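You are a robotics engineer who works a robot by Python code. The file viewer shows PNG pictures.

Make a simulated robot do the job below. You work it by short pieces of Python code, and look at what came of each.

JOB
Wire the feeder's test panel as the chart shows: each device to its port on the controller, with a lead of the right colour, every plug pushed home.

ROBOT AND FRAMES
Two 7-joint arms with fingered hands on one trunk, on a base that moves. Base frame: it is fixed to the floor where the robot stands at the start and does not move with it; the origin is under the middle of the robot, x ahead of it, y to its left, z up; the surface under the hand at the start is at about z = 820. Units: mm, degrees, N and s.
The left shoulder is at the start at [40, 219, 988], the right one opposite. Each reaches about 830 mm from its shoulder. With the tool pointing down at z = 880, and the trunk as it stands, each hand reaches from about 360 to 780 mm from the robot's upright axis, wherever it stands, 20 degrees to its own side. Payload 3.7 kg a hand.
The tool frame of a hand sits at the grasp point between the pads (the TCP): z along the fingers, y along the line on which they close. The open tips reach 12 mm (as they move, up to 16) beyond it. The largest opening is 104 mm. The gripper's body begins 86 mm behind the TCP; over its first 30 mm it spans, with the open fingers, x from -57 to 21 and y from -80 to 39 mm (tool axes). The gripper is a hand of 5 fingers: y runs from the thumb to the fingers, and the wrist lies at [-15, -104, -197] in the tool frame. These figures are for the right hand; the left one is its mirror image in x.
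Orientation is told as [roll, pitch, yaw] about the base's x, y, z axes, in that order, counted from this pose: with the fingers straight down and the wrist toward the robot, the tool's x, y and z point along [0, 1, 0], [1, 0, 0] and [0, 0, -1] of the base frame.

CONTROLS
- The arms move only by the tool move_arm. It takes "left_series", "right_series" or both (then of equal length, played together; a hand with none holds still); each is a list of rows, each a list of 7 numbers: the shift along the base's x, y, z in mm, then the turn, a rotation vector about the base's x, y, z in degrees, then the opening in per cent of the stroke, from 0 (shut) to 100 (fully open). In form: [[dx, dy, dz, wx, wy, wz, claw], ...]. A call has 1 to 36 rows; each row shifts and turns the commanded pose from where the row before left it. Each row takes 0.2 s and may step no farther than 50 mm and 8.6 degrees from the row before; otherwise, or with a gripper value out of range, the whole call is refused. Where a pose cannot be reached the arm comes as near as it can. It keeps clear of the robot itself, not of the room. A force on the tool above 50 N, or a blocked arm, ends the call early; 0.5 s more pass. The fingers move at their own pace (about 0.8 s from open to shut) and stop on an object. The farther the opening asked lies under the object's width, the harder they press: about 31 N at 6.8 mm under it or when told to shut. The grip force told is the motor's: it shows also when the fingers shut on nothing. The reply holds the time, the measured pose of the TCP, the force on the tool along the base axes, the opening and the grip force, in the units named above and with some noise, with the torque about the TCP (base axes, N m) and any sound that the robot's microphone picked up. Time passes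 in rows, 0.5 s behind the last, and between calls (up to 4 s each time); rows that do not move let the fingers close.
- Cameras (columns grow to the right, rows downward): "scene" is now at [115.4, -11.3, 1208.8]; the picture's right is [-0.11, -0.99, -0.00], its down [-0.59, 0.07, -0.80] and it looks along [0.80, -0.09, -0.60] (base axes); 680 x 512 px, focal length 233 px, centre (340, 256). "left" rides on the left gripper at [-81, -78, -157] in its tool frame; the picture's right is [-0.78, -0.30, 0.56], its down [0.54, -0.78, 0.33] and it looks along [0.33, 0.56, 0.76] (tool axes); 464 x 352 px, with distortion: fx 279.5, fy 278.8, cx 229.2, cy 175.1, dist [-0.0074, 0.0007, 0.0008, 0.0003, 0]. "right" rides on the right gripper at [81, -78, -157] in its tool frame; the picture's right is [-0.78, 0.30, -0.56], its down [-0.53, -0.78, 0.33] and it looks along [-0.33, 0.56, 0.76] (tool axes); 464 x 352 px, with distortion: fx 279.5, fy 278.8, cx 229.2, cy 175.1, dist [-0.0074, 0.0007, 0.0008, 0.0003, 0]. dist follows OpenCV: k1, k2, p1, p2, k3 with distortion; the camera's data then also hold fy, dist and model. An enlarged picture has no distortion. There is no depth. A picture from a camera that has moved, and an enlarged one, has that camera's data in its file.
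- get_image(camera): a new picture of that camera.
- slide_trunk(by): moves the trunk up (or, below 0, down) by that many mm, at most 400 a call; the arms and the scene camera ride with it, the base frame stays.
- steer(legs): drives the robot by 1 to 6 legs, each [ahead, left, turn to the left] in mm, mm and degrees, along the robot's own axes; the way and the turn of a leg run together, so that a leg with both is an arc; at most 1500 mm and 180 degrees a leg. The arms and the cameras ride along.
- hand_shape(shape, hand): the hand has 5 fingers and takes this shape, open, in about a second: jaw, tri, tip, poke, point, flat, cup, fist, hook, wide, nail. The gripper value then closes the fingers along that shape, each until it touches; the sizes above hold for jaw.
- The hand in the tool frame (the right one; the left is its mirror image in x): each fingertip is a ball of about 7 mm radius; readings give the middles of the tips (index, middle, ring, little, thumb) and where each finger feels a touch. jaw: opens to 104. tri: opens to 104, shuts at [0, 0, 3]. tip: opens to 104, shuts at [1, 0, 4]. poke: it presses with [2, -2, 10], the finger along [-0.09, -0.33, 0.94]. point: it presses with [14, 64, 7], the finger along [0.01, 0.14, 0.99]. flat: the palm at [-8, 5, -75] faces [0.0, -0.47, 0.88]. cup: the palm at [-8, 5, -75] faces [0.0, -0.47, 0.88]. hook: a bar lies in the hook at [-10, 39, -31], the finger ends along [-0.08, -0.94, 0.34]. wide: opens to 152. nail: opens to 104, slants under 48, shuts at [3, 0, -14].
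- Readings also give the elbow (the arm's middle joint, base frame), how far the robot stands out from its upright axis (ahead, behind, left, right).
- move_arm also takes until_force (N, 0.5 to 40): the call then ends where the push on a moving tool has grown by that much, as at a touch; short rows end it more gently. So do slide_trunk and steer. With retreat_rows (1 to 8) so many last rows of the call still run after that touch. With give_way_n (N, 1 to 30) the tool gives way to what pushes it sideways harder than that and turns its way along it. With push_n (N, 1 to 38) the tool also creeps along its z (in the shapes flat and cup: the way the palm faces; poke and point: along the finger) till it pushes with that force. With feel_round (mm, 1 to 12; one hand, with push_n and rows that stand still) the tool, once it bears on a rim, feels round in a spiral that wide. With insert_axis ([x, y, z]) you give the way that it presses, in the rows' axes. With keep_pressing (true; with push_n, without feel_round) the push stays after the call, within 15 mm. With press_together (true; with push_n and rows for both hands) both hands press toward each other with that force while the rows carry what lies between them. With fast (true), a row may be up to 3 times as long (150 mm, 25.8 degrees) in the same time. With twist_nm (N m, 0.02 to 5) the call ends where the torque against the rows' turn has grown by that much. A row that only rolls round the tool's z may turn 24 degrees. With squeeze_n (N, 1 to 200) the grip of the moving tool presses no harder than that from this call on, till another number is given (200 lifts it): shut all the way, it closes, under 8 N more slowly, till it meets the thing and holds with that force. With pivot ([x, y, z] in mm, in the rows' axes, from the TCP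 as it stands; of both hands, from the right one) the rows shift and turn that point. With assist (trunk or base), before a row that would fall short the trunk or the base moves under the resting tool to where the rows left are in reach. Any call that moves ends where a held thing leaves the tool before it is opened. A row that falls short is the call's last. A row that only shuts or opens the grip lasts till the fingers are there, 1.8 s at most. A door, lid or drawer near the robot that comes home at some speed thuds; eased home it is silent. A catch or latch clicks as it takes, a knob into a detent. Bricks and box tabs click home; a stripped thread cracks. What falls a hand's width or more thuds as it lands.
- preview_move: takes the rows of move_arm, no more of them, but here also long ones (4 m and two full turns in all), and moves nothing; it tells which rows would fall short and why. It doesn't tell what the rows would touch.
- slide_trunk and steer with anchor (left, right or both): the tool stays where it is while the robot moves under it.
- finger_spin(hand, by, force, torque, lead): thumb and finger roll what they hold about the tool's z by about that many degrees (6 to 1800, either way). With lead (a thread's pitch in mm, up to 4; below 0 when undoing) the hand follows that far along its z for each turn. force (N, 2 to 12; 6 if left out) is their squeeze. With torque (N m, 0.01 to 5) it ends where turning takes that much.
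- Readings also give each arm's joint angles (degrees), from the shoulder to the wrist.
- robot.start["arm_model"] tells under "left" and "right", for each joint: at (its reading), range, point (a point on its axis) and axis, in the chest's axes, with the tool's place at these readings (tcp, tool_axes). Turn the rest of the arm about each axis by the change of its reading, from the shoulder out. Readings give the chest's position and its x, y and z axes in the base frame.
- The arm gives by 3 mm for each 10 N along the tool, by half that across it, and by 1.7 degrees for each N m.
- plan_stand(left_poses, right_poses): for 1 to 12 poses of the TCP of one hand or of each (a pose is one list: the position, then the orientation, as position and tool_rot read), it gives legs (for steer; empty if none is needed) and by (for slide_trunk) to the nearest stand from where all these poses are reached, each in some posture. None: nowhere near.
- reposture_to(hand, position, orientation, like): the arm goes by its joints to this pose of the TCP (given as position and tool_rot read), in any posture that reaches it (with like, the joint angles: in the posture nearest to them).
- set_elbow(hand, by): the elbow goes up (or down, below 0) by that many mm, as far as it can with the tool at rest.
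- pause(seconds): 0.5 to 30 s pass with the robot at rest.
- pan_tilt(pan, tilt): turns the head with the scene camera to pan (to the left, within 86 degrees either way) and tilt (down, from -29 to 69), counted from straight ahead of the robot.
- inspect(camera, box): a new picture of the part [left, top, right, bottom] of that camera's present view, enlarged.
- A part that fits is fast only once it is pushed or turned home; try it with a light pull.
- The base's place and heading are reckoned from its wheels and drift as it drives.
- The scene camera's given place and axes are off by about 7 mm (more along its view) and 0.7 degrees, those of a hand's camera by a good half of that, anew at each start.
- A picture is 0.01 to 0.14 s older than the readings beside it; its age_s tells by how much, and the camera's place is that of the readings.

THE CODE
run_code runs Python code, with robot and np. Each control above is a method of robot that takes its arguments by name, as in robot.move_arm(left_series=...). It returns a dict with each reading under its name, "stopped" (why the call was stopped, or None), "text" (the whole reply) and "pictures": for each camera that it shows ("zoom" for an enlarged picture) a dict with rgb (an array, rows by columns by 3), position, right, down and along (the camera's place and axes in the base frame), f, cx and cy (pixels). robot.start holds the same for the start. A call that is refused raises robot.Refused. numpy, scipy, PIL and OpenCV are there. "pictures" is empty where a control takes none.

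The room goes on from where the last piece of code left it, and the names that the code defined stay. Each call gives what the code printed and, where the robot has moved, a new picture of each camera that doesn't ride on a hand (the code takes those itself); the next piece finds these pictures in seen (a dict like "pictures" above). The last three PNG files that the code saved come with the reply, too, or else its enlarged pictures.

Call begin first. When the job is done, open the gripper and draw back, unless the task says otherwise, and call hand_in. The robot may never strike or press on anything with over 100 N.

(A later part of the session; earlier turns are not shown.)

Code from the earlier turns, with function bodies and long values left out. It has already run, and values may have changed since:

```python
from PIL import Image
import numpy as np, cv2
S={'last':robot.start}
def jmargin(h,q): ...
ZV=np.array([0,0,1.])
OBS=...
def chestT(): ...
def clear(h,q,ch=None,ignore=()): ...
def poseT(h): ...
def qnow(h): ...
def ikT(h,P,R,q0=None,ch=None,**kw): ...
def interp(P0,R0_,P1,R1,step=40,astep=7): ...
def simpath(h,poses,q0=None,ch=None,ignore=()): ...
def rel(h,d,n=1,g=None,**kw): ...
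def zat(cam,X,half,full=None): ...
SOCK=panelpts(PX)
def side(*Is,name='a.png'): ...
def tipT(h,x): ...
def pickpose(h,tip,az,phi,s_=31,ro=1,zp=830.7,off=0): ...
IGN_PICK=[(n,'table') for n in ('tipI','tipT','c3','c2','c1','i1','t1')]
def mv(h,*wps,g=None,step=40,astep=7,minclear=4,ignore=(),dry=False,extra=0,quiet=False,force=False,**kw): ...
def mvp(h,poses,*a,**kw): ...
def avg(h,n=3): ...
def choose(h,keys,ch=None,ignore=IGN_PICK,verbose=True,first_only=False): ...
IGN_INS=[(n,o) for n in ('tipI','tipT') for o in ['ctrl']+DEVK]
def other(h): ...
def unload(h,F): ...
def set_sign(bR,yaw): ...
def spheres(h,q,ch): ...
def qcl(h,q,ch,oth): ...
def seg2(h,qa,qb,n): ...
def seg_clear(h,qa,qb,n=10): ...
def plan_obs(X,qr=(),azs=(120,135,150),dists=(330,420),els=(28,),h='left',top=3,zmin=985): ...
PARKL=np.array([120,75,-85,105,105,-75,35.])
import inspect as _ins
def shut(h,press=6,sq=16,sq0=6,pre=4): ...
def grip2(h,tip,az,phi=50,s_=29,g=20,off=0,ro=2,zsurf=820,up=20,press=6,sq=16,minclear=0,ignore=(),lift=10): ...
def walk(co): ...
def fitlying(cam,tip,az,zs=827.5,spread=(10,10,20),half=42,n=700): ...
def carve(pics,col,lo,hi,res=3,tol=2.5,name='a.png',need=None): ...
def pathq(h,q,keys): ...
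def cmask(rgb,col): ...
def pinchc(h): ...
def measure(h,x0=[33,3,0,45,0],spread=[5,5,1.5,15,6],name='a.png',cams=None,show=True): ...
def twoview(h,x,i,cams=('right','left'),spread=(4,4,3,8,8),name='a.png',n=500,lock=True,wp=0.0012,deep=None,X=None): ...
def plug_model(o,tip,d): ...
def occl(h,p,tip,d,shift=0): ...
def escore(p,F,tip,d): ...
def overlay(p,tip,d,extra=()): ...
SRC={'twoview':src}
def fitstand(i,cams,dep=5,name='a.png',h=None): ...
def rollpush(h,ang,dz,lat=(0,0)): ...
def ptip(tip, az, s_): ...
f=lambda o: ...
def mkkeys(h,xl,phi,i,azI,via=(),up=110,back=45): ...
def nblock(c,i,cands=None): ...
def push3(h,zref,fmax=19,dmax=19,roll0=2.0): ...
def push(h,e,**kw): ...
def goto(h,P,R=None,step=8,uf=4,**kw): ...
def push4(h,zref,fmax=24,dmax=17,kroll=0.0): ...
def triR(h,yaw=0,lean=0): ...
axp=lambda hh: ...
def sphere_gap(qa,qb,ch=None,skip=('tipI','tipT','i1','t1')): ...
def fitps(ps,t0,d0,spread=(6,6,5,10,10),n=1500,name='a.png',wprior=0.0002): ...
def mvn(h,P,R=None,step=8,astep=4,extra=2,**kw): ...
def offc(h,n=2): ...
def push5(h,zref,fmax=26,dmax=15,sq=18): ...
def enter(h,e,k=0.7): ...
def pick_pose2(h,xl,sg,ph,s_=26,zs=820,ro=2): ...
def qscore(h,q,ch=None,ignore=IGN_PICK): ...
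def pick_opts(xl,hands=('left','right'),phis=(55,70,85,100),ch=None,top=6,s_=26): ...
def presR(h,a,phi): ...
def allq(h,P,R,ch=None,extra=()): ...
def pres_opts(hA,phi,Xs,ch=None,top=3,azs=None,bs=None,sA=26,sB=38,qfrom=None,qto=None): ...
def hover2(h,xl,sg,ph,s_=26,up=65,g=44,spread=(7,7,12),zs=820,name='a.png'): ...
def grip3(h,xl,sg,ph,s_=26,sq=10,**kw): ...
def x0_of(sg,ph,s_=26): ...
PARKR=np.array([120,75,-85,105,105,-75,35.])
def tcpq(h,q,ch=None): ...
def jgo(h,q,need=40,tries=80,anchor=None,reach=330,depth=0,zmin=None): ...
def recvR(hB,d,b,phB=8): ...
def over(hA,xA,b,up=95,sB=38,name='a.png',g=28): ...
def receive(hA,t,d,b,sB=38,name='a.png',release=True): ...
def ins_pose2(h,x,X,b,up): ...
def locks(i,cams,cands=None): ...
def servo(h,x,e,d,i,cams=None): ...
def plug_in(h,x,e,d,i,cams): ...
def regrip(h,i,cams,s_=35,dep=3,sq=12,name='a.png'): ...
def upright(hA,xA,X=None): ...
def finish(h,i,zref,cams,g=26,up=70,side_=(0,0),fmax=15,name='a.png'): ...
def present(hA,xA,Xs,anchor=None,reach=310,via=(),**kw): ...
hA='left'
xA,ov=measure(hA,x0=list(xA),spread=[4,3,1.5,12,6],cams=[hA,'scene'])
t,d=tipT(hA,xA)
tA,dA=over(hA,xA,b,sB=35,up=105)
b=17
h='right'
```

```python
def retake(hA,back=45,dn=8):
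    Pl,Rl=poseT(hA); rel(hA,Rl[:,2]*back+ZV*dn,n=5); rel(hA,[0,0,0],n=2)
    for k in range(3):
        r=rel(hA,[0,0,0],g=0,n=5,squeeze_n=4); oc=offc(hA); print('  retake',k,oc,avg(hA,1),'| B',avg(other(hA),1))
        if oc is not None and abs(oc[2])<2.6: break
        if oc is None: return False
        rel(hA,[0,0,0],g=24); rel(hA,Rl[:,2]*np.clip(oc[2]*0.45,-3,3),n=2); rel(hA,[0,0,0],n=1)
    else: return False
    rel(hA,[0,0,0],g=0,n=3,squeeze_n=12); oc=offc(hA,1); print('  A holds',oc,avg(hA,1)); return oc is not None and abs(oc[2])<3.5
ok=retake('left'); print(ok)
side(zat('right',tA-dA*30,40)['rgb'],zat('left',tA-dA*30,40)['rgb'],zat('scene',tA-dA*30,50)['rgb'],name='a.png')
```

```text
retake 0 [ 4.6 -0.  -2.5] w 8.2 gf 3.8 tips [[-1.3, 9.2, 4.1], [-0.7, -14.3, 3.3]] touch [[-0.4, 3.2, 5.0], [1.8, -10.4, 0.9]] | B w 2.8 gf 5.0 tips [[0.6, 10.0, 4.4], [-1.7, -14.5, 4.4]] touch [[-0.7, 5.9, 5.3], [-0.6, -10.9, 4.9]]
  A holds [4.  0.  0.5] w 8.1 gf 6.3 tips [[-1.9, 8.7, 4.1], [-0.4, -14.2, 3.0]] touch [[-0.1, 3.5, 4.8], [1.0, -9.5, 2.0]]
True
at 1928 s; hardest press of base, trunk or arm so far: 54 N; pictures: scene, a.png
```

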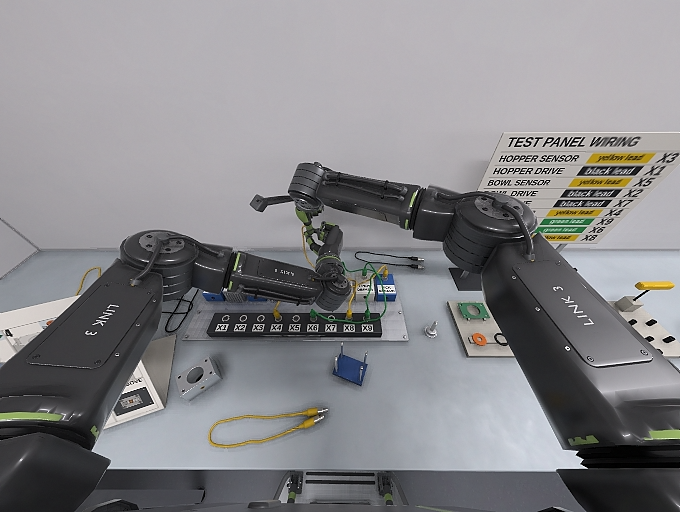

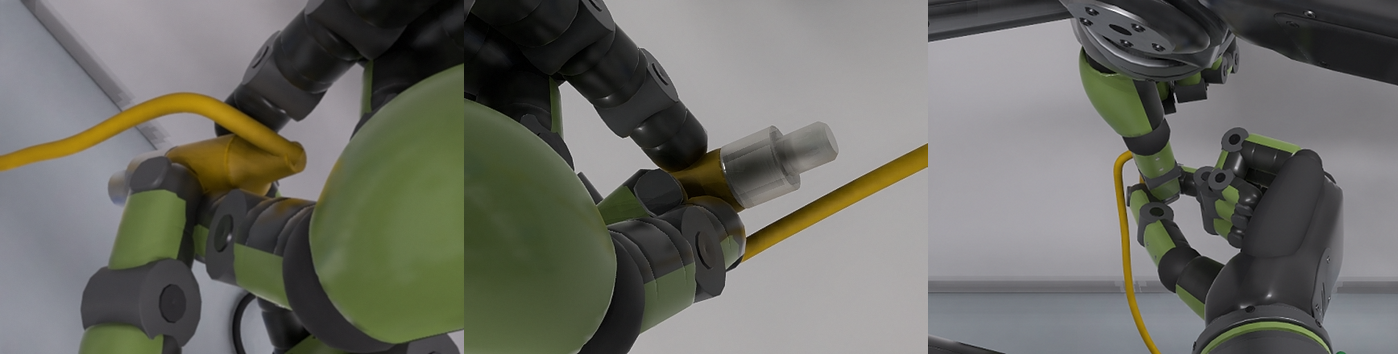

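```python
rel('right',[0,0,0],g=26); rel('right',[0,0,0],n=1); print(avg('left',1),offc('left',1))
Pr,Rr=poseT('right'); rel('right',-dA*15,n=3); rel('right',[0,0,0],n=1)
ps=[zat('right',tA-dA*30,34),zat('scene',tA-dA*40,45),zat('left',tA-dA*20,34)]
for p in ps: occl('left',p,tA,dA)
t2,d2,ov=fitps(ps,tA,dA,spread=(3,3,3,8,8),name='a.png',wprior=0.001); print(t2,d2,avg('left',1),offc('left',1))
print('pinch R before',Pr+Rr@[0.5,0,3.4],'plug at 35',t2-d2*35,'tool',Rr.T@(t2-d2*35-Pr))
```

```text
w 7.1 gf 11.9 tips [[-0.8, 6.7, 4.5], [-0.4, -14.2, 3.0]] touch [[-1.1, 0.9, 4.8], [0.5, -10.1, -0.3]] [-0.1  0.  -4.6]
plug [ 867.3  104.5 1010.9] [ 10.  14. -98.] sc 0.13
[ 867.3  104.5 1010.9] [ 0.1  0.1 -1. ] w 0.2 gf 11.8 tips [[-2.4, 3.1, 3.9], [1.2, -6.5, 3.1]] touch None None
pinch R before [ 865.5  104.  1044.5] plug at 35 [ 863.6   99.6 1045.3] tool [-3.2 -3.   2.6]
at 1936 s; hardest press of base, trunk or arm so far: 54 N; pictures: scene, a.png
```

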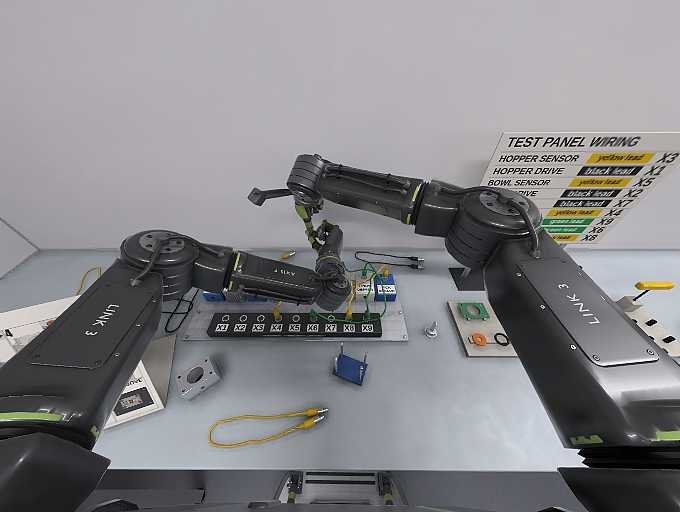

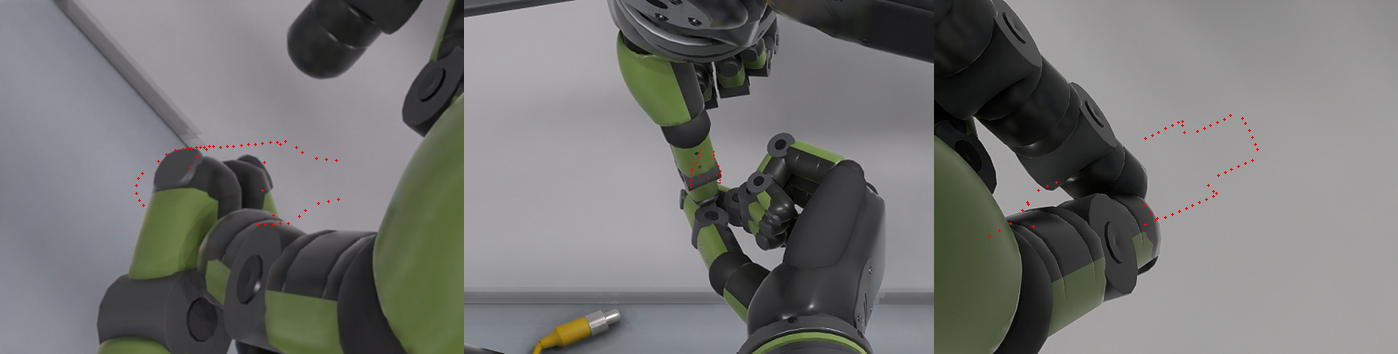

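```python
SRC['receive']='''def receive(hA,t,d,b,sB=38,name='a.png',b0=None,tol=2.0):
    hB=other(hA); R=recvR(hB,d,b); C=np.array([0.5 if hB=='right' else -0.5,0,3.4]); P=t-d*sB-R@C
    if b0 is not None:
        Rq=recvR(hB,d,b0); Pq=t-d*sB-Rq@C; mvn(hB,poseT(hB)[0],Rq,astep=7,g=26,extra=0); mvn(hB,Pq-d*45,Rq,step=14,extra=0); mvn(hB,Pq-d*17,Rq,extra=0)
    else: mvn(hB,P-d*45,R,step=14,g=26)
    mvn(hB,P-d*15,R)
    ps=[zat(hB,t-d*30,34),zat('scene',t-d*40,45)]
    for p in ps: occl(hA,p,t,d)
    t2,d2,ov=fitps(ps,t,d,spread=(3,3,2,5,5),name=None,wprior=0.001)
    c1=t-d*sB; c2=t2-d2*sB; dl=c2-c1; dl-=d*(dl@d); dl=dl*min(1,4/max(np.linalg.norm(dl),1e-3)); P=P+dl*0.8; print('  corr',dl)
    mvn(hB,P,R,step=5); ee=P-poseT(hB)[0]
    if np.linalg.norm(ee)>0.8: rel(hB,ee*0.7,n=2)
    if not centre(hB,tol):
        side(*ov,zat(hB,t-d*30,40)['rgb'],name=name); print('  A:',avg(hA,1)); return None
    return letgo(hA,sB,name,ov[0])
def centre(hB,tol=2.0,tries=5):
    R=poseT(hB)[1]
    for k in range(tries):
        r=rel(hB,[0,0,0],g=0,n=5,squeeze_n=4); oc=offc(hB); print('  try',k,'off',oc,avg(hB,1))
        if oc is None: return False
        if abs(oc[0])<tol+0.5:
            r=rel(hB,[0,0,0],g=0,n=3,squeeze_n=10); oc=offc(hB,3); print('   held',oc,avg(hB,1))
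            if oc is None: return False
            if abs(oc[0])<tol and r[hB+'_grip_width']>4.5 and S['last'][hB+'_gripper_force']>8: return True
        rel(hB,[0,0,0],g=24); rel(hB,R[:,0]*np.clip(oc[0]*0.3,-2,2),n=1); rel(hB,[0,0,0],n=2)
    return False
def letgo(hA,sB=35,name='a.png',ov0=None):
    hB=other(hA); rel(hA,[0,0,0],g=24); Pl,Rl=poseT(hA); rel(hA,-Rl[:,2]*45-ZV*8,n=5); print('  alone',avg(hB,1))
    x,ov2=measure(hB,x0=[sB+3.4,0,0,8,0],spread=[6,3,1.5,12,8],cams=[hB,hA],name=None); side(*([] if ov0 is None else [ov0]),*ov2,name=name); return x
'''
exec(SRC['receive'])
rel('right',[0,0,110],n=5); jgo('right',PARKR)
rel('left',[0,0,60],n=3,g=24); jgo('left',PARKL)
p=zat('scene',np.array([850,120,840.]),170); Image.fromarray(p['rgb']).save('b.png')
```

```text
right T [ 687.9 -274.9 1268.2] F [ 0.  -0.4  0.4] w 25.5 gf 0.1 q [118  74 -81 105 104 -77  36] clr (120.0, 'i2', 'chart') []
left T [ 685.4  306.2 1267.4] F [-0.1 -0.2  0.1] w 24.9 gf 0.1 q [114  75 -78 105 104 -77  36] clr (223.9, 'fore', 'sign') []
at 1949 s; hardest press of base, trunk or arm so far: 54 N; pictures: scene, b.png
```

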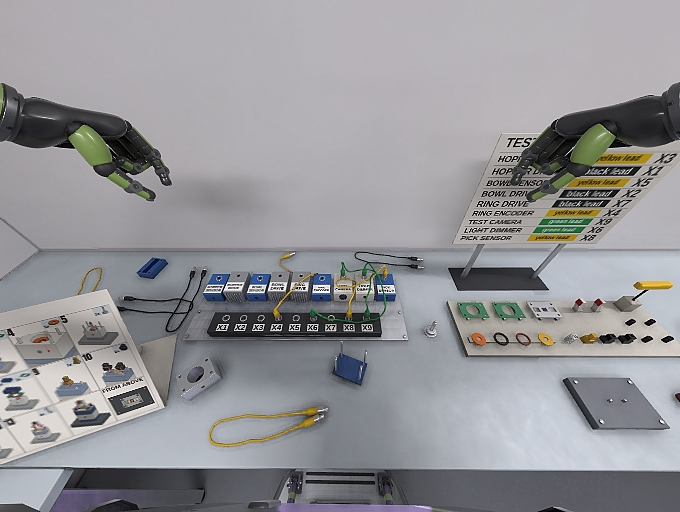

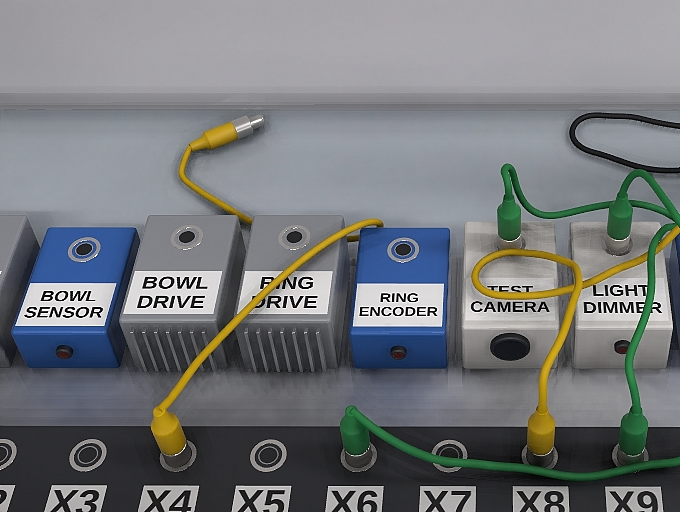

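```python
xl,ov=fitlying('scene',(985,180),-55,spread=(25,25,25),half=55); side(ov,name='a.png')
po=pick_opts(xl,hands=('left','right'),top=10,phis=(55,70,85,100,115))
print([o for o in OBS if 'wall' in str(o)][:1] if not isinstance(OBS,dict) else OBS.get('wall'))
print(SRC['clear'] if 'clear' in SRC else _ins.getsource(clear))
```

```text
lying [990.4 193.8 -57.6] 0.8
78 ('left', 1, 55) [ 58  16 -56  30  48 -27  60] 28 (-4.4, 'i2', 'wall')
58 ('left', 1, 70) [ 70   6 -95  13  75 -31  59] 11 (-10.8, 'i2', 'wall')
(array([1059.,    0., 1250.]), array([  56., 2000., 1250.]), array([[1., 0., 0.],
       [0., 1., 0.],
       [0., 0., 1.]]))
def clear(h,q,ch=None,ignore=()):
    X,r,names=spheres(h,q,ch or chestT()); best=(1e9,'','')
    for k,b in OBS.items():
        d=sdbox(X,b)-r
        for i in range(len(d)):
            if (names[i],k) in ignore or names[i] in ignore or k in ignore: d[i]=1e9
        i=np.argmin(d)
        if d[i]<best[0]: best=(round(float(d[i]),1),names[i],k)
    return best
at 1949 s; hardest press of base, trunk or arm so far: 54 N; pictures: a.png
```

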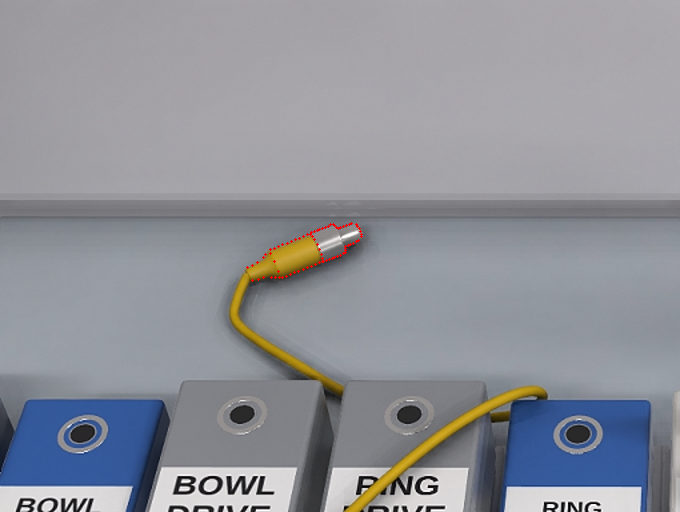

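```python
po=pick_opts(xl,hands=('left',),top=10,phis=(35,40,45,50),s_=31)
for az_ in (-90,-110):
    print(az_); pick_opts(np.array([930,130,az_]),top=5,phis=(45,85,100))
```

```text
79 ('left', 1, 50) [ 53  16 -43  33  46 -26  52] 31 (0.3, 'i2', 'wall')
73 ('left', 1, 45) [ 48  10 -14  33  40 -28  33] 31 (2.2, 'i2', 'wall')
65 ('left', 1, 40) [ 47  10 -14  31  52 -24  24] 29 (3.0, 'i1', 'wall')
46 ('left', 1, 35) [ 47  11 -13  28  68 -22  10] 26 (-3.8, 'neck', 'dev1')
-90
111 ('left', 1, 85) [ 63  12 -67  37  48 -45  30] 35 (23.4, 'i2', 'wall')
109 ('left', 1, 100) [ 65   5 -70  32  33 -52  35] 28 (23.5, 'i2', 'wall')
-110
107 ('left', 1, 100) [ 66   7 -73  29  53 -42   5] 27 (21.7, 'i2', 'wall')
at 1949 s; hardest press of base, trunk or arm so far: 54 N; pictures: none, as the robot has not moved
```

```python
hA='left'; sg,ph=1,47
P,R=pick_pose2(hA,xl,sg,ph,32); off_=np.array([-45,0,0.]); q=choose(hA,[(P+ZV*130+off_,R),(P,R)]); jgo(hA,q)
Ph=P+ZV*65+[-28,0,0]; mvn(hA,Ph,R,step=20,g=36)
xl,ov=fitlying(hA,xl[:2],xl[2],spread=(7,7,12),half=40); side(ov,zat(hA,P,90)['rgb'],name='a.png')
print(clear(hA,qnow(hA)))
```

```text
choose 87 [ 42  25 -25  75  31 -54  65] -> [ 50  14 -29  33  44 -26  43] jm,j6,cl,dj (31, 26, 42, 20)
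choose 87 [ 39  16 -12  75  25 -59  55] -> [ 48  10 -14  33  36 -29  35] jm,j6,cl,dj (31, 29, 42, 20)
left T [925.7 222.4 963.2] F [0.3 0.4 0.2] w 24.9 gf 0.2 q [ 43  26 -26  76  32 -55  67] clr (46.7, 'fore', 'sign') []
lying [989.9 194.8 -58.1] 0.82
(30.2, 'i2', 'wall')
at 1953 s; hardest press of base, trunk or arm so far: 54 N; pictures: scene, a.png
```

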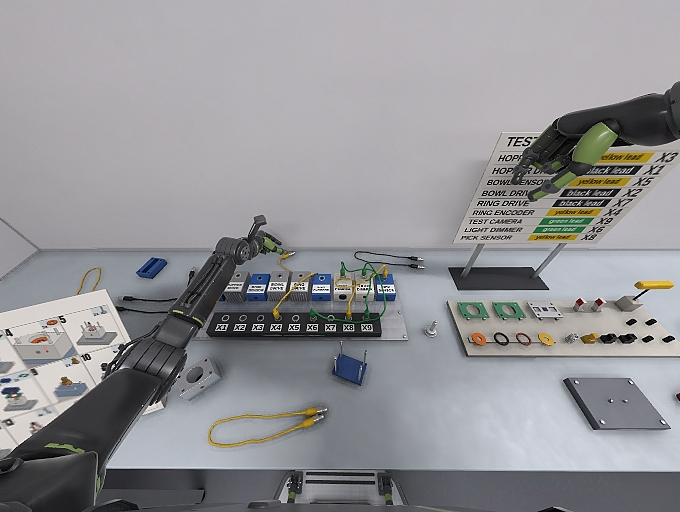

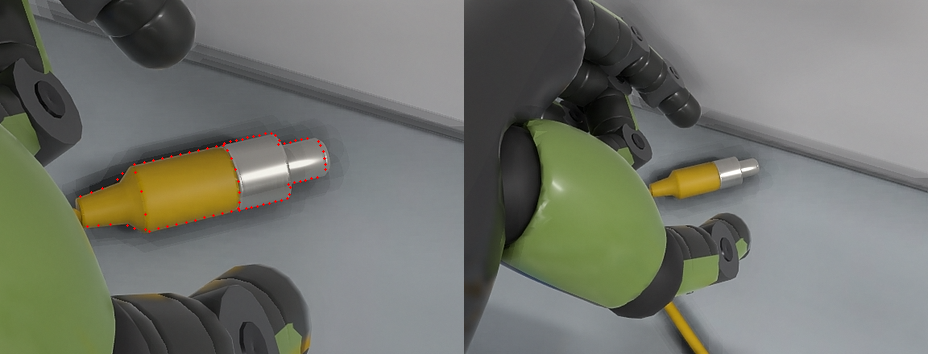

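```python
rel(hA,[0,0,0],g=19)
w=grip3(hA,xl,sg,ph,s_=31,sq=10,minclear=-3)
if w>4:
    rel(hA,[-12,0,25],n=3)
    for az_,ph_ in ((-75,60),(-70,55),(-62,50)):
        P,R=pickpose(hA,(938,170),az_,ph_,s_=31,zp=830.7); s_=simpath(hA,interp(*poseT(hA),P+ZV*14,R,20,5)); print(az_,ph_,s_, clear(hA,s_['q'],ignore=IGN_PICK))
    print(avg(hA,1),offc(hA,1))
```

```text
down err [ 1.6 -0.4 -1. ] [[0.6, 8.1, 4.0], None, None, None, [1.0, -6.0, 2.6]] True F [-0.6  0.2  0.4]
  shut w 7.8 6.9 F [1.2 1.  7.6] z 831.5 [[1.7, 9.6, 6.4], None, None, None, [1.5, -9.3, 4.5]]
  lifted w 7.2 gf 4.9 tips [[-0.7, 11.4, 5.0], [0.3, -12.8, 2.2]] touch [[-0.9, 7.0, 3.5], [-0.7, -8.7, 3.1]]
-75 60 {'err': np.float64(0.0), 'jm': 41, 'dj': 5, 'clear': (16.3, 'i2', 'wall'), 'q': array([ 48.,  20., -35.,  50.,  46., -43.,  33.])} (26.2, 't2', 'dev3')
-70 55 {'err': np.float64(0.0), 'jm': 42, 'dj': 5, 'clear': (17.1, 'tipI', 'table'), 'q': array([ 44.,  20., -32.,  55.,  43., -40.,  41.])} (24.6, 't2', 'dev3')
-62 50 {'err': np.float64(0.0), 'jm': 42, 'dj': 4, 'clear': (10.4, 't2', 'dev3'), 'q': array([ 38.,  20., -29.,  61.,  32., -39.,  56.])} (6.9, 't2', 'dev3')
w 7.2 gf 4.3 tips [[-0.7, 11.4, 5.0], [0.3, -12.8, 2.2]] touch [[-1.8, 7.2, 3.8], [0.1, -8.8, 3.2]] [-1.1  0.  -0.2]
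at 1967 s; hardest press of base, trunk or arm so far: 54 N; pictures: scene
```

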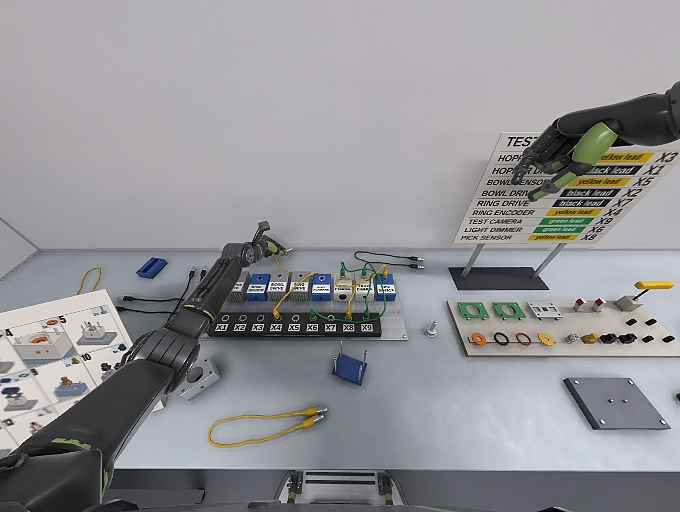

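```python
P,R=pickpose(hA,(936,135),-80,55,s_=31,zp=830.7); s_=simpath(hA,interp(*poseT(hA),P+ZV*14,R,20,5)); print(s_)
mv(hA,(P+ZV*30,R),(P+ZV*14,R),ignore=IGN_PICK,astep=5,step=20,quiet=True)
r=rel(hA,[0,0,-18],n=8,until_force=2); print('placed dz %.1f'%(poseT(hA)[0][2]-P[2])); r=rel(hA,[0,0,0],g=24); r=rel(hA,[0,0,70],n=4)
xl,ov=fitlying(hA,(936,135),-80,spread=(12,12,20),half=50); side(ov,zat('scene',np.array([900,150,830.]),120)['rgb'],name='a.png')
po=pick_opts(xl,hands=('left',),top=10,phis=(85,95,105))
```

```text
{'err': np.float64(0.0), 'jm': 40, 'dj': 7, 'clear': (15.7, 'i2', 'wall'), 'q': array([ 49.,  17., -34.,  46.,  56., -40.,  22.])}
placed dz -0.9
lying [937.2 139.4 -82.7] 0.14
108 ('left', 1, 85) [ 63  12 -65  38  42 -48  40] 35 (19.7, 'i2', 'wall')
106 ('left', 1, 95) [ 65   6 -67  32  34 -53  41] 29 (18.7, 'i2', 'wall')
93 ('left', 1, 105) [ 67  -2 -69  20  27 -54  39] 18 (17.7, 'i2', 'wall')
at 1974 s; hardest press of base, trunk or arm so far: 54 N; pictures: scene, a.png
```

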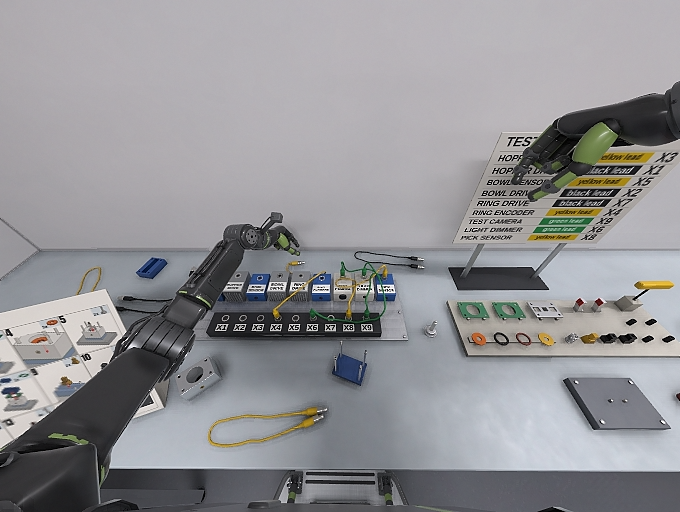

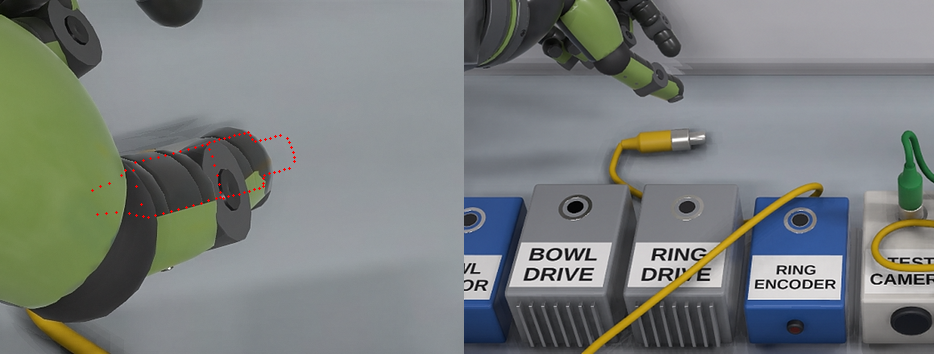

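```python
xl,ov=fitlying('scene',(937,139),-83,spread=(10,10,15))
sg,ph=1,95
P,R=pick_pose2(hA,xl,sg,ph,26); q=choose(hA,[(P+ZV*120,R),(P,R)]); jgo(hA,q)
xl,ov=hover2(hA,xl,sg,ph)
w=grip3(hA,xl,sg,ph,s_=26,sq=12,g=21)
if w>4:
    rel(hA,[-15,0,90],n=6); print(avg(hA,1),offc(hA,1))
    xA,ov2=measure(hA,x0=x0_of(sg,ph,26),cams=[hA,'scene'],name=None); side(ov,*ov2,name='a.png')
```

```text
lying [938.4 150.9 -82.7] 0.79
choose 104 [ 70  14 -60  51  34 -71  39] -> [ 63   7 -63  33  31 -53  38] jm,j6,cl,dj (30, 53, 102, 12)
choose 104 [ 76  16 -75  51  46 -66  44] -> [ 67   8 -78  33  43 -50  43] jm,j6,cl,dj (31, 50, 104, 12)
Traceback (most recent call last):
  File "code318", line 3, in <module>
    P,R=pick_pose2(hA,xl,sg,ph,26); q=choose(hA,[(P+ZV*120,R),(P,R)]); jgo(hA,q)
                                                                       ~~~^^^^^^
  File "code249", line 18, in jgo
    if e1[0]<28: raise RuntimeError('goal too near: %s %s'%(clear(h,q),e1))
                 ^^^^^^^^^^^^^^^^^^^^^^^^^^^^^^^^^^^^^^^^^^^^^^^^^^^^^^^^^^
RuntimeError: goal too near: (17.4, 'i2', 'wall') [ 17.4 999. ]
at 1974 s; hardest press of base, trunk or arm so far: 54 N; pictures: 3405_zoom.png
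```

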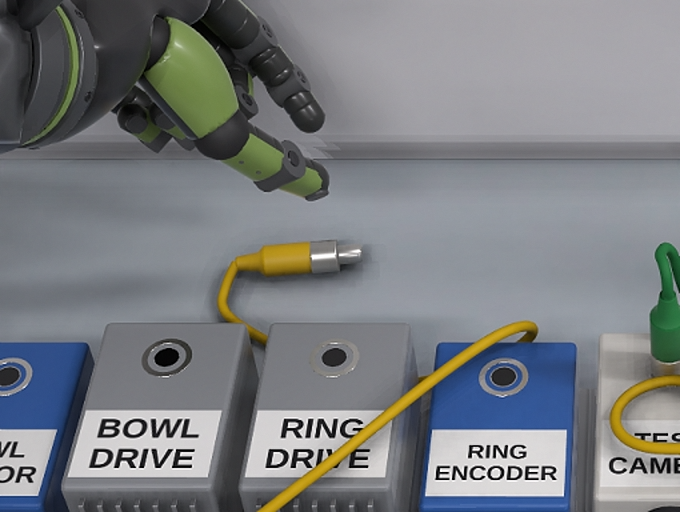

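```python
def pick(hA,xl,sg,ph,s_=26,back=(-25,0,0),lift=(-15,0,90),g=20,up=120,zs=820,minclear=0):
    P,R=pick_pose2(hA,xl,sg,ph,s_); q=choose(hA,[(P+ZV*up+back,R),(P,R)],verbose=False); jgo(hA,q)
    xl,ov=hover2(hA,xl,sg,ph,name=None)
    w=grip3(hA,xl,sg,ph,s_=s_,sq=12,g=g,minclear=minclear)
    if w>4:
        rel(hA,lift,n=6); print(avg(hA,1),offc(hA,1))
        xA,ov2=measure(hA,x0=x0_of(sg,ph,s_),cams=[hA,'scene'],name=None); side(ov,*ov2,name='a.png'); return xA
    side(ov,zat(hA,P,60)['rgb'],name='a.png')
xA=pick(hA,xl,sg,ph)
```

```text
left T [910.8 176.5 953.6] F [1.  0.1 0.5] w 23.6 gf 0.1 q [ 66  18 -57  62  32 -76  41] clr (43.6, 'i2', 'wall') []
lying [939.  153.7 -82.4] 0.86
down err [ 1.8  1.  -0.7] [[-2.7, 18.8, 11.9], None, None, None, None] True F [-0.4  0.5  1. ]
  shut w 8.2 8.2 F [-0.2  0.9  9.5] z 831.9 [[-2.2, 10.2, 7.3], None, None, None, [0.4, -7.3, 4.4]]
  lifted w 8.1 gf 11.7 tips [[-0.7, 11.8, 4.8], [-0.3, -12.3, 2.7]] touch [[-2.7, 8.0, 4.7], [0.6, -7.0, 5.0]]
w 8.1 gf 12.7 tips [[-0.7, 11.8, 4.8], [-1.0, -12.4, 2.6]] touch [[-1.4, 8.1, 5.0], [-1.3, -7.6, 5.1]] [-0.7  0.   2.9]
inhand [ 27.4   5.3   0.9 108.8 -10.5] 0.91 w 8.1 gf 11.9
at 1990 s; hardest press of base, trunk or arm so far: 54 N; pictures: scene, a.png
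```

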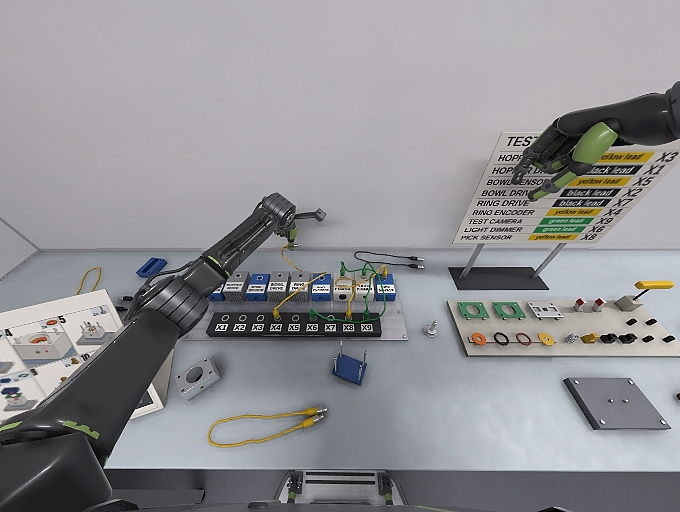

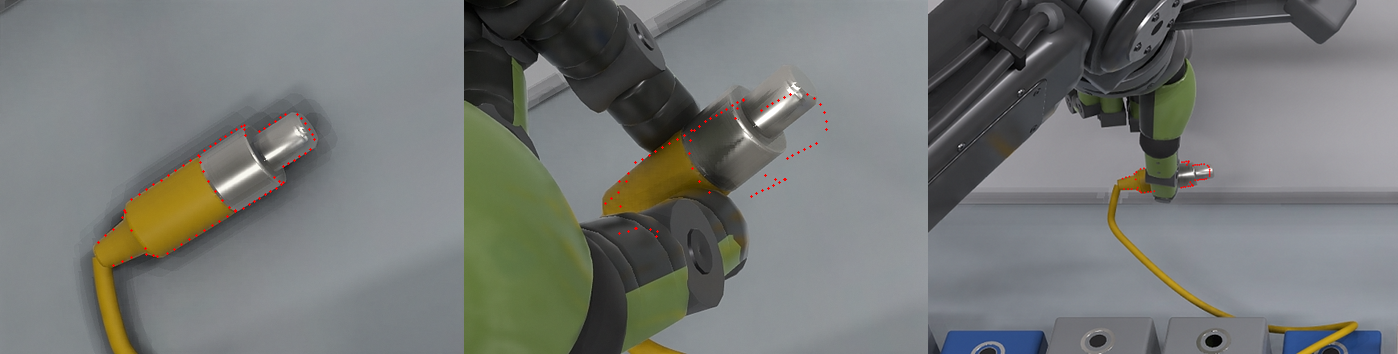

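```python
xA=np.array([26,3.4,0,105,-12.])
o=present(hA,xA,[(850,100,1005),(800,100,1010)],anchor=np.array([693,192,905.]),reach=330,sA=26,sB=35,azs=list(range(-30,76,15)),bs=[0,10,20,30,40,60,80])
xA,ov=measure(hA,x0=list(xA),spread=[4,3,1.5,14,10],cams=[hA,'scene'])
t,d=tipT(hA,xA); print(t,d,offc(hA,1))
```

```text
joints [ 800.  100. 1010.] a 15 b 0 off 75 (22, 'c1', 'tipT')
Traceback (most recent call last):
  File "code320", line 2, in <module>
    o=present(hA,xA,[(850,100,1005),(800,100,1010)],anchor=np.array([693,192,905.]),reach=330,sA=26,sB=35,azs=list(range(-30,76,15)),bs=[0,10,20,30,40,60,80])
  File "code285", line 15, in present
    o=PO[0]; print('joints',o[1],'a',o[2][1],'b',o[3][1],'off',o[4],o[5]); jgo(hA,o[2][4],anchor=anchor,reach=reach,zmin=min(poseT(hA)[0][2],o[2][2][2])-15)
                                                                           ~~~^^^^^^^^^^^^^^^^^^^^^^^^^^^^^^^^^^^^^^^^^^^^^^^^^^^^^^^^^^^^^^^^^^^^^^^^^^^^^^
  File "code249", line 18, in jgo
    if e1[0]<28: raise RuntimeError('goal too near: %s %s'%(clear(h,q),e1))
                 ^^^^^^^^^^^^^^^^^^^^^^^^^^^^^^^^^^^^^^^^^^^^^^^^^^^^^^^^^^
RuntimeError: goal too near: (24.3, 'cam', 'ctrl') [24.3 10. ]
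at 1990 s; hardest press of base, trunk or arm so far: 54 N; pictures: none, as the robot has not moved
```

```python
o=present(hA,xA,[(860,100,1035),(830,120,1045)],anchor=np.array([693,192,905.]),reach=330,sA=26,sB=35,azs=list(range(15,76,15)),bs=[10,20,30,40,60])
xA,ov=measure(hA,x0=list(xA),spread=[4,3,1.5,14,10],cams=[hA,'scene'])
t,d=tipT(hA,xA); print(t,d,offc(hA,1))
```

```text
joints [ 830.  120. 1045.] a 60 b 40 off 70 (24, 'c1', 'tipT')
Traceback (most recent call last):
  File "code321", line 1, in <module>
    o=present(hA,xA,[(860,100,1035),(830,120,1045)],anchor=np.array([693,192,905.]),reach=330,sA=26,sB=35,azs=list(range(15,76,15)),bs=[10,20,30,40,60])
  File "code285", line 15, in present
    o=PO[0]; print('joints',o[1],'a',o[2][1],'b',o[3][1],'off',o[4],o[5]); jgo(hA,o[2][4],anchor=anchor,reach=reach,zmin=min(poseT(hA)[0][2],o[2][2][2])-15)
                                                                           ~~~^^^^^^^^^^^^^^^^^^^^^^^^^^^^^^^^^^^^^^^^^^^^^^^^^^^^^^^^^^^^^^^^^^^^^^^^^^^^^^
  File "code249", line 18, in jgo
    if e1[0]<28: raise RuntimeError('goal too near: %s %s'%(clear(h,q),e1))
                 ^^^^^^^^^^^^^^^^^^^^^^^^^^^^^^^^^^^^^^^^^^^^^^^^^^^^^^^^^^
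RuntimeError: goal too near: (27.1, 'cam', 'plug7') [ 27.1 -69.5]
at 1990 s; hardest press of base, trunk or arm so far: 54 N; pictures: none, as the robot has not moved
```

```python
for X_,a_,ph_ in (((860,110,1030),45,92),((860,130,1030),45,95),((870,140,1020),45,95),((850,140,1030),30,95)):
    R=presR('left',a_,ph_); P=np.array(X_)+ZV*26-R@[0,0,3.4]; poses=interp(*poseT('left'),P,R,25,6); s_=simpath('left',poses); print(X_,a_,ph_,s_,qcl('left',s_['q'],chestT(),qnow('right')))
```

```text
(860, 110, 1030) 45 92 {'err': np.float64(0.0), 'jm': 26, 'dj': 3, 'clear': (36.7, 'i2', 'wall'), 'q': array([  74.,   19., -101.,   95.,  -19.,  -88.,   14.])} (np.float64(38.174550397698525), np.float64(-49.698447721813864))
(860, 130, 1030) 45 95 {'err': np.float64(0.0), 'jm': 27, 'dj': 4, 'clear': (22.4, 'cam', 'plug5'), 'q': array([  74.,   22., -103.,   96.,  -22.,  -88.,   14.])} (np.float64(20.488090002534378), 999)
(870, 140, 1020) 45 95 {'err': np.float64(0.0), 'jm': 29, 'dj': 3, 'clear': (11.6, 'cam', 'plug5'), 'q': array([  73.,   22., -103.,   93.,  -24.,  -85.,   15.])} (np.float64(10.15624024255817), 999)
(850, 140, 1030) 30 95 {'err': np.float64(0.0), 'jm': 36, 'dj': 4, 'clear': (29.2, 'cam', 'plug5'), 'q': array([  71.,   35., -100.,  106.,  -32.,  -70.,   14.])} (np.float64(38.04365595806125), 999)
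at 1990 s; hardest press of base, trunk or arm so far: 54 N; pictures: none, as the robot has not moved
```

```python
R=presR('left',45,90); P=np.array([860,105,1022.])+ZV*26-R@[0,0,3.4]; poses=interp(*poseT('left'),P,R,25,6); mvp('left',poses,extra=2)
xA,ov=measure(hA,x0=list(xA),spread=[4,3,1.5,14,10],cams=[hA,'scene'])
t,d=tipT(hA,xA); print(t,d,offc(hA,1))
```

```text
sim err 0.0 jm 27 dj 3 (36.7, 'i2', 'wall') [  74   18 -101   94  -18  -88   14]
left T [ 856.3  104.7 1047.1] F [-0.4 -0.3 -0.6] w 8.2 gf 11.6 q [  75   18 -102   95  -16  -88   14] clr (42.3, 'cam', 'plug5') []
inhand [25.6  4.9  1.4 95.3  7.1] 1.17 w 8.2 gf 11.6
[ 861.1  103.3 1021.3] [ 0.  -0.1 -1. ] [-0.6  0.   3.1]
at 1994 s; hardest press of base, trunk or arm so far: 54 N; pictures: scene, a.png
```

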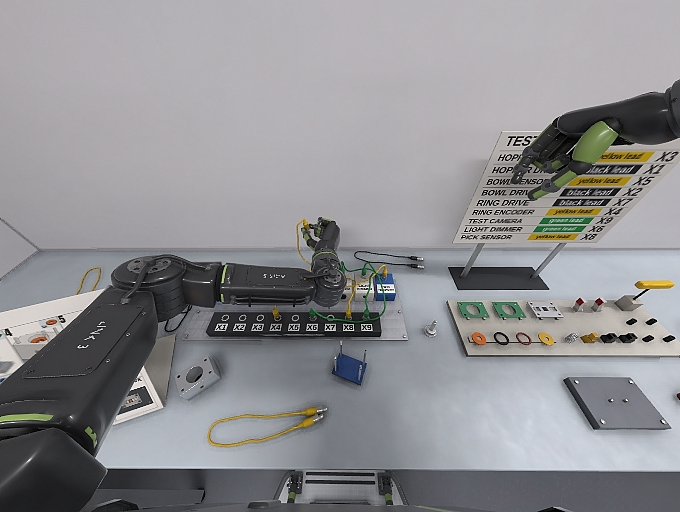

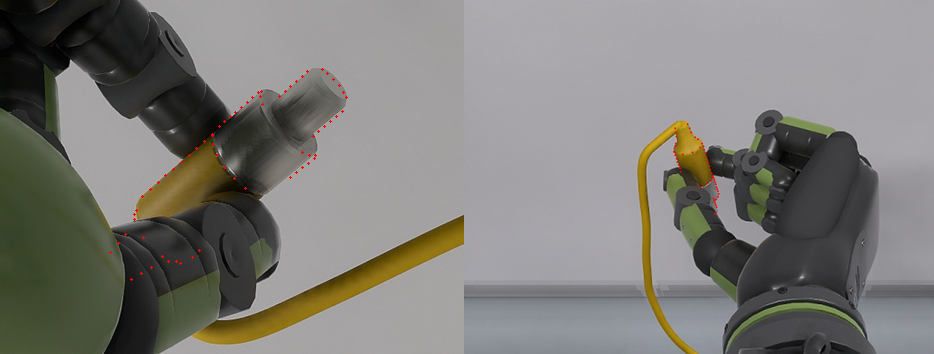

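```python
b=22
tA,dA=over(hA,xA,b,sB=35,up=105); print(tA,dA,offc(hA,1))
for b_ in (10,20,30,40):
    R=recvR('right',dA,b_); P=tA-dA*35-R@[0.5,0,3.4]; q,e_=ikT('right',P,R,qnow('right')); print(b_,round(e_,1),np.round(q).astype(int),round(jmargin('right',q)),sphere_gap(qnow('left'),q))
```

```text
right T [ 859.7  110.2 1209.2] F [-0.9 -0.2 -0.1] w 26.5 gf 0.1 q [111 -16 -90  33  77 -79  23] clr (104.2, 'i2', 'wall') []
plug [ 863.2  106.6 1019.1] [ -3. -13. -99.] sc 0.72
[ 863.2  106.6 1019.1] [-0.  -0.1 -1. ] [-2.5  0.   2.3]
10 0.0 [ 97 -16 -99  38  68 -74  44] 7 (28, 'c1', 'tipT')
20 0.0 [ 96 -12 -97  43  70 -70  36] 11 (25, 'c1', 'tipT')
30 0.0 [ 96  -9 -94  46  72 -67  25] 14 (22, 'c2', 't1')
40 0.0 [ 95  -7 -92  46  76 -64  13] 16 (18, 'c2', 't1')
at 2000 s; hardest press of base, trunk or arm so far: 54 N; pictures: scene, a.png
```

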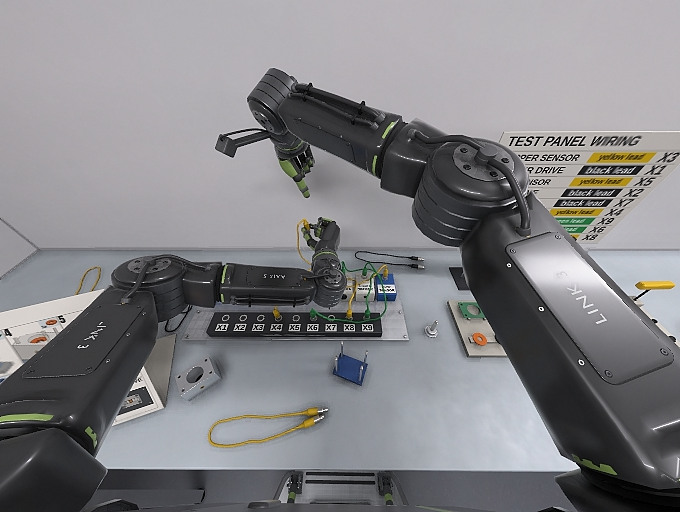

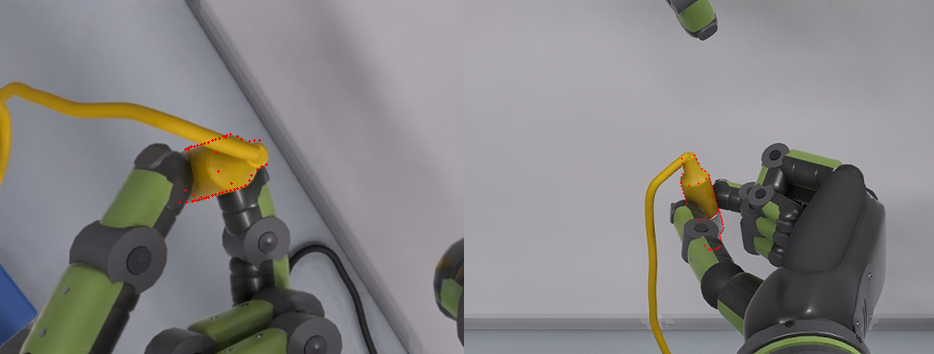

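```python
b=32
x=receive(hA,tA,dA,b,sB=34); h='right'; print(offc(h,1))
```

```text
plug [ 862.1  106.4 1020.4] [ -2. -13. -99.] sc 0.53
  corr [-1.7 -0.3  0.1]
  try 0 off [-0.2  0.   0.7] w 7.5 gf 3.7 tips [[1.4, 12.1, 3.9], [0.2, -13.2, 2.8]] touch [[1.6, 6.8, 4.1], [-0.3, -7.4, 3.6]]
   held [0.4 0.  0.3] w 8.2 gf 9.6 tips [[0.7, 10.5, 3.7], [0.2, -13.2, 2.8]] touch [[0.6, 7.0, 3.6], [-0.5, -7.3, 3.0]]
  alone w 8.2 gf 10.7 tips [[0.7, 10.5, 3.7], [0.2, -11.3, 3.1]] touch [[1.6, 7.2, 4.1], [0.3, -7.1, 3.1]]
inhand [37.  -0.8  0.4  5.8 -1.7] 1.38 w 8.2 gf 10.7
[0.8 0.  0.1]
at 2016 s; hardest press of base, trunk or arm so far: 54 N; pictures: scene, a.png
```

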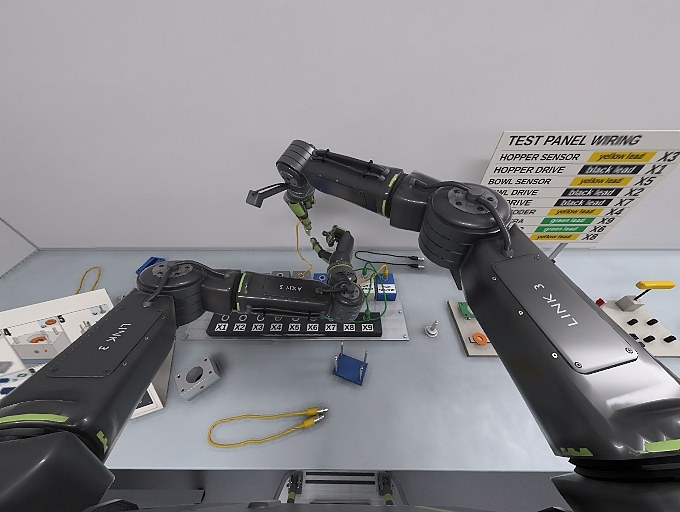

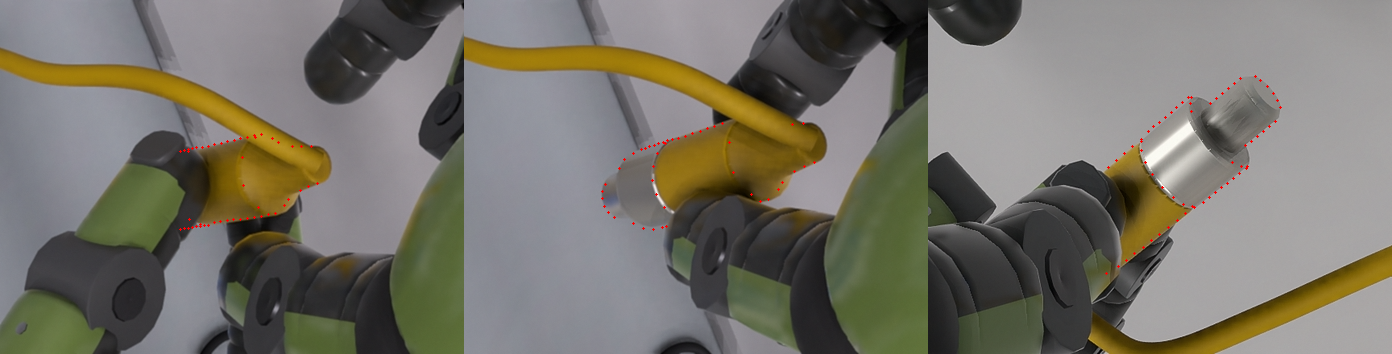

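```python
i=14; cams=('right','left','scene')
Pi,Ri=ins_pose2(h,x,SOCK[i],70,14); qi,e_=ikT(h,Pi,Ri,qnow(h)); print(Pi,np.round(qi).astype(int),e_,jmargin(h,qi),clear(h,qi,ignore=IGN_INS))
Pl,Rl=poseT('left'); mvn('left',Pl+[-90,0,40],Rl,step=20,extra=0)
ob=plan_obs(SOCK[i],[qi,qnow(h)],azs=(110,122,135),dists=(380,450),els=(27,),h='left',top=3)
OBS['hang']=(np.array([850,125,950.]),np.array([25,35,100.]),np.eye(3))
try: jgo('left',ob[0][8])
finally: OBS.pop('hang')
print(offc(h,1))
```

```text
[833.4  75.1 917.2] [ 77  10 -90  59  91 -44 -28] 0.003243869101682519 32.54181622384822 (26.8, 't1', 'plug15')
188 (135, 380, 27, 120, 8) [738.4 198.1 986.1] [ 70  66 -84 117  80 -32 -85] ((73.1, 'i1', 'plug3'), 94) 999
188 (135, 380, 27, 120, 8) [738.4 198.1 986.1] [ 71  66 -85 117  80 -32 -85] ((73.1, 'i1', 'plug3'), 94) 999
188 (135, 380, 27, 120, 8) [738.4 198.1 986.1] [  84   66 -100  117   82  -27  -84] ((73.1, 'i1', 'plug3'), 94) 999
via [ 71  31 -75 133  42 -67 -46] [43.1  7.3]
left T [738.9 198.1 987.8] F [ 0.5 -0.8 -0.5] w 23.4 gf 0.0 q [ 68  66 -81 117  80 -34 -85] clr (74.2, 'i1', 'plug3') []
[ 1.8  0.  -0.7]
at 2022 s; hardest press of base, trunk or arm so far: 54 N; pictures: scene
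```

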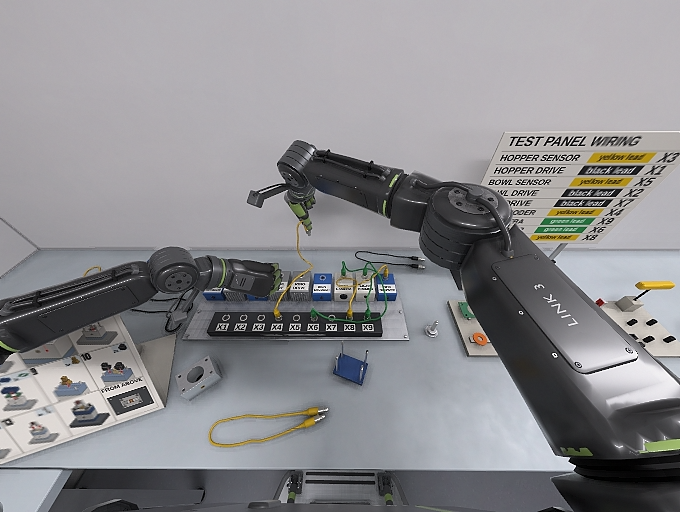

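```python
SHIFT={}; locks(i,('left','scene'))
mvn(h,Pi+[-35,0,70],Ri,step=20,astep=6,extra=0); mvn(h,Pi+[-15,0,20],Ri,step=12,extra=0); mvn(h,Pi,Ri,step=12); locks(i,('right',))
x,e,d,o=twoview(h,x,i,cams=cams); print(offc(h,1))
```

```text
lock left 0.57 [-1.5 -1.9  0.4]
  lock scene 0.62 [-0.1  0.2 -0.1]
  lock right 0.48 [0.  1.5 0.4]
[('right', 0.49, [0.0, 1.5, 0.4]), ('left', 0.61, [-1.5, -1.8, 0.4]), ('scene', 0.56, [-0.1, 0.3, -0.1])] 
  tip-sock [-0.1 -0.  14.2] tilt [0.6 1.6] sc 0.66 x [37.5 -1.5 -1.6  5.8 -0.5]
[-0.1  0.   1.3]
at 2026 s; hardest press of base, trunk or arm so far: 54 N; pictures: scene, a.png
```

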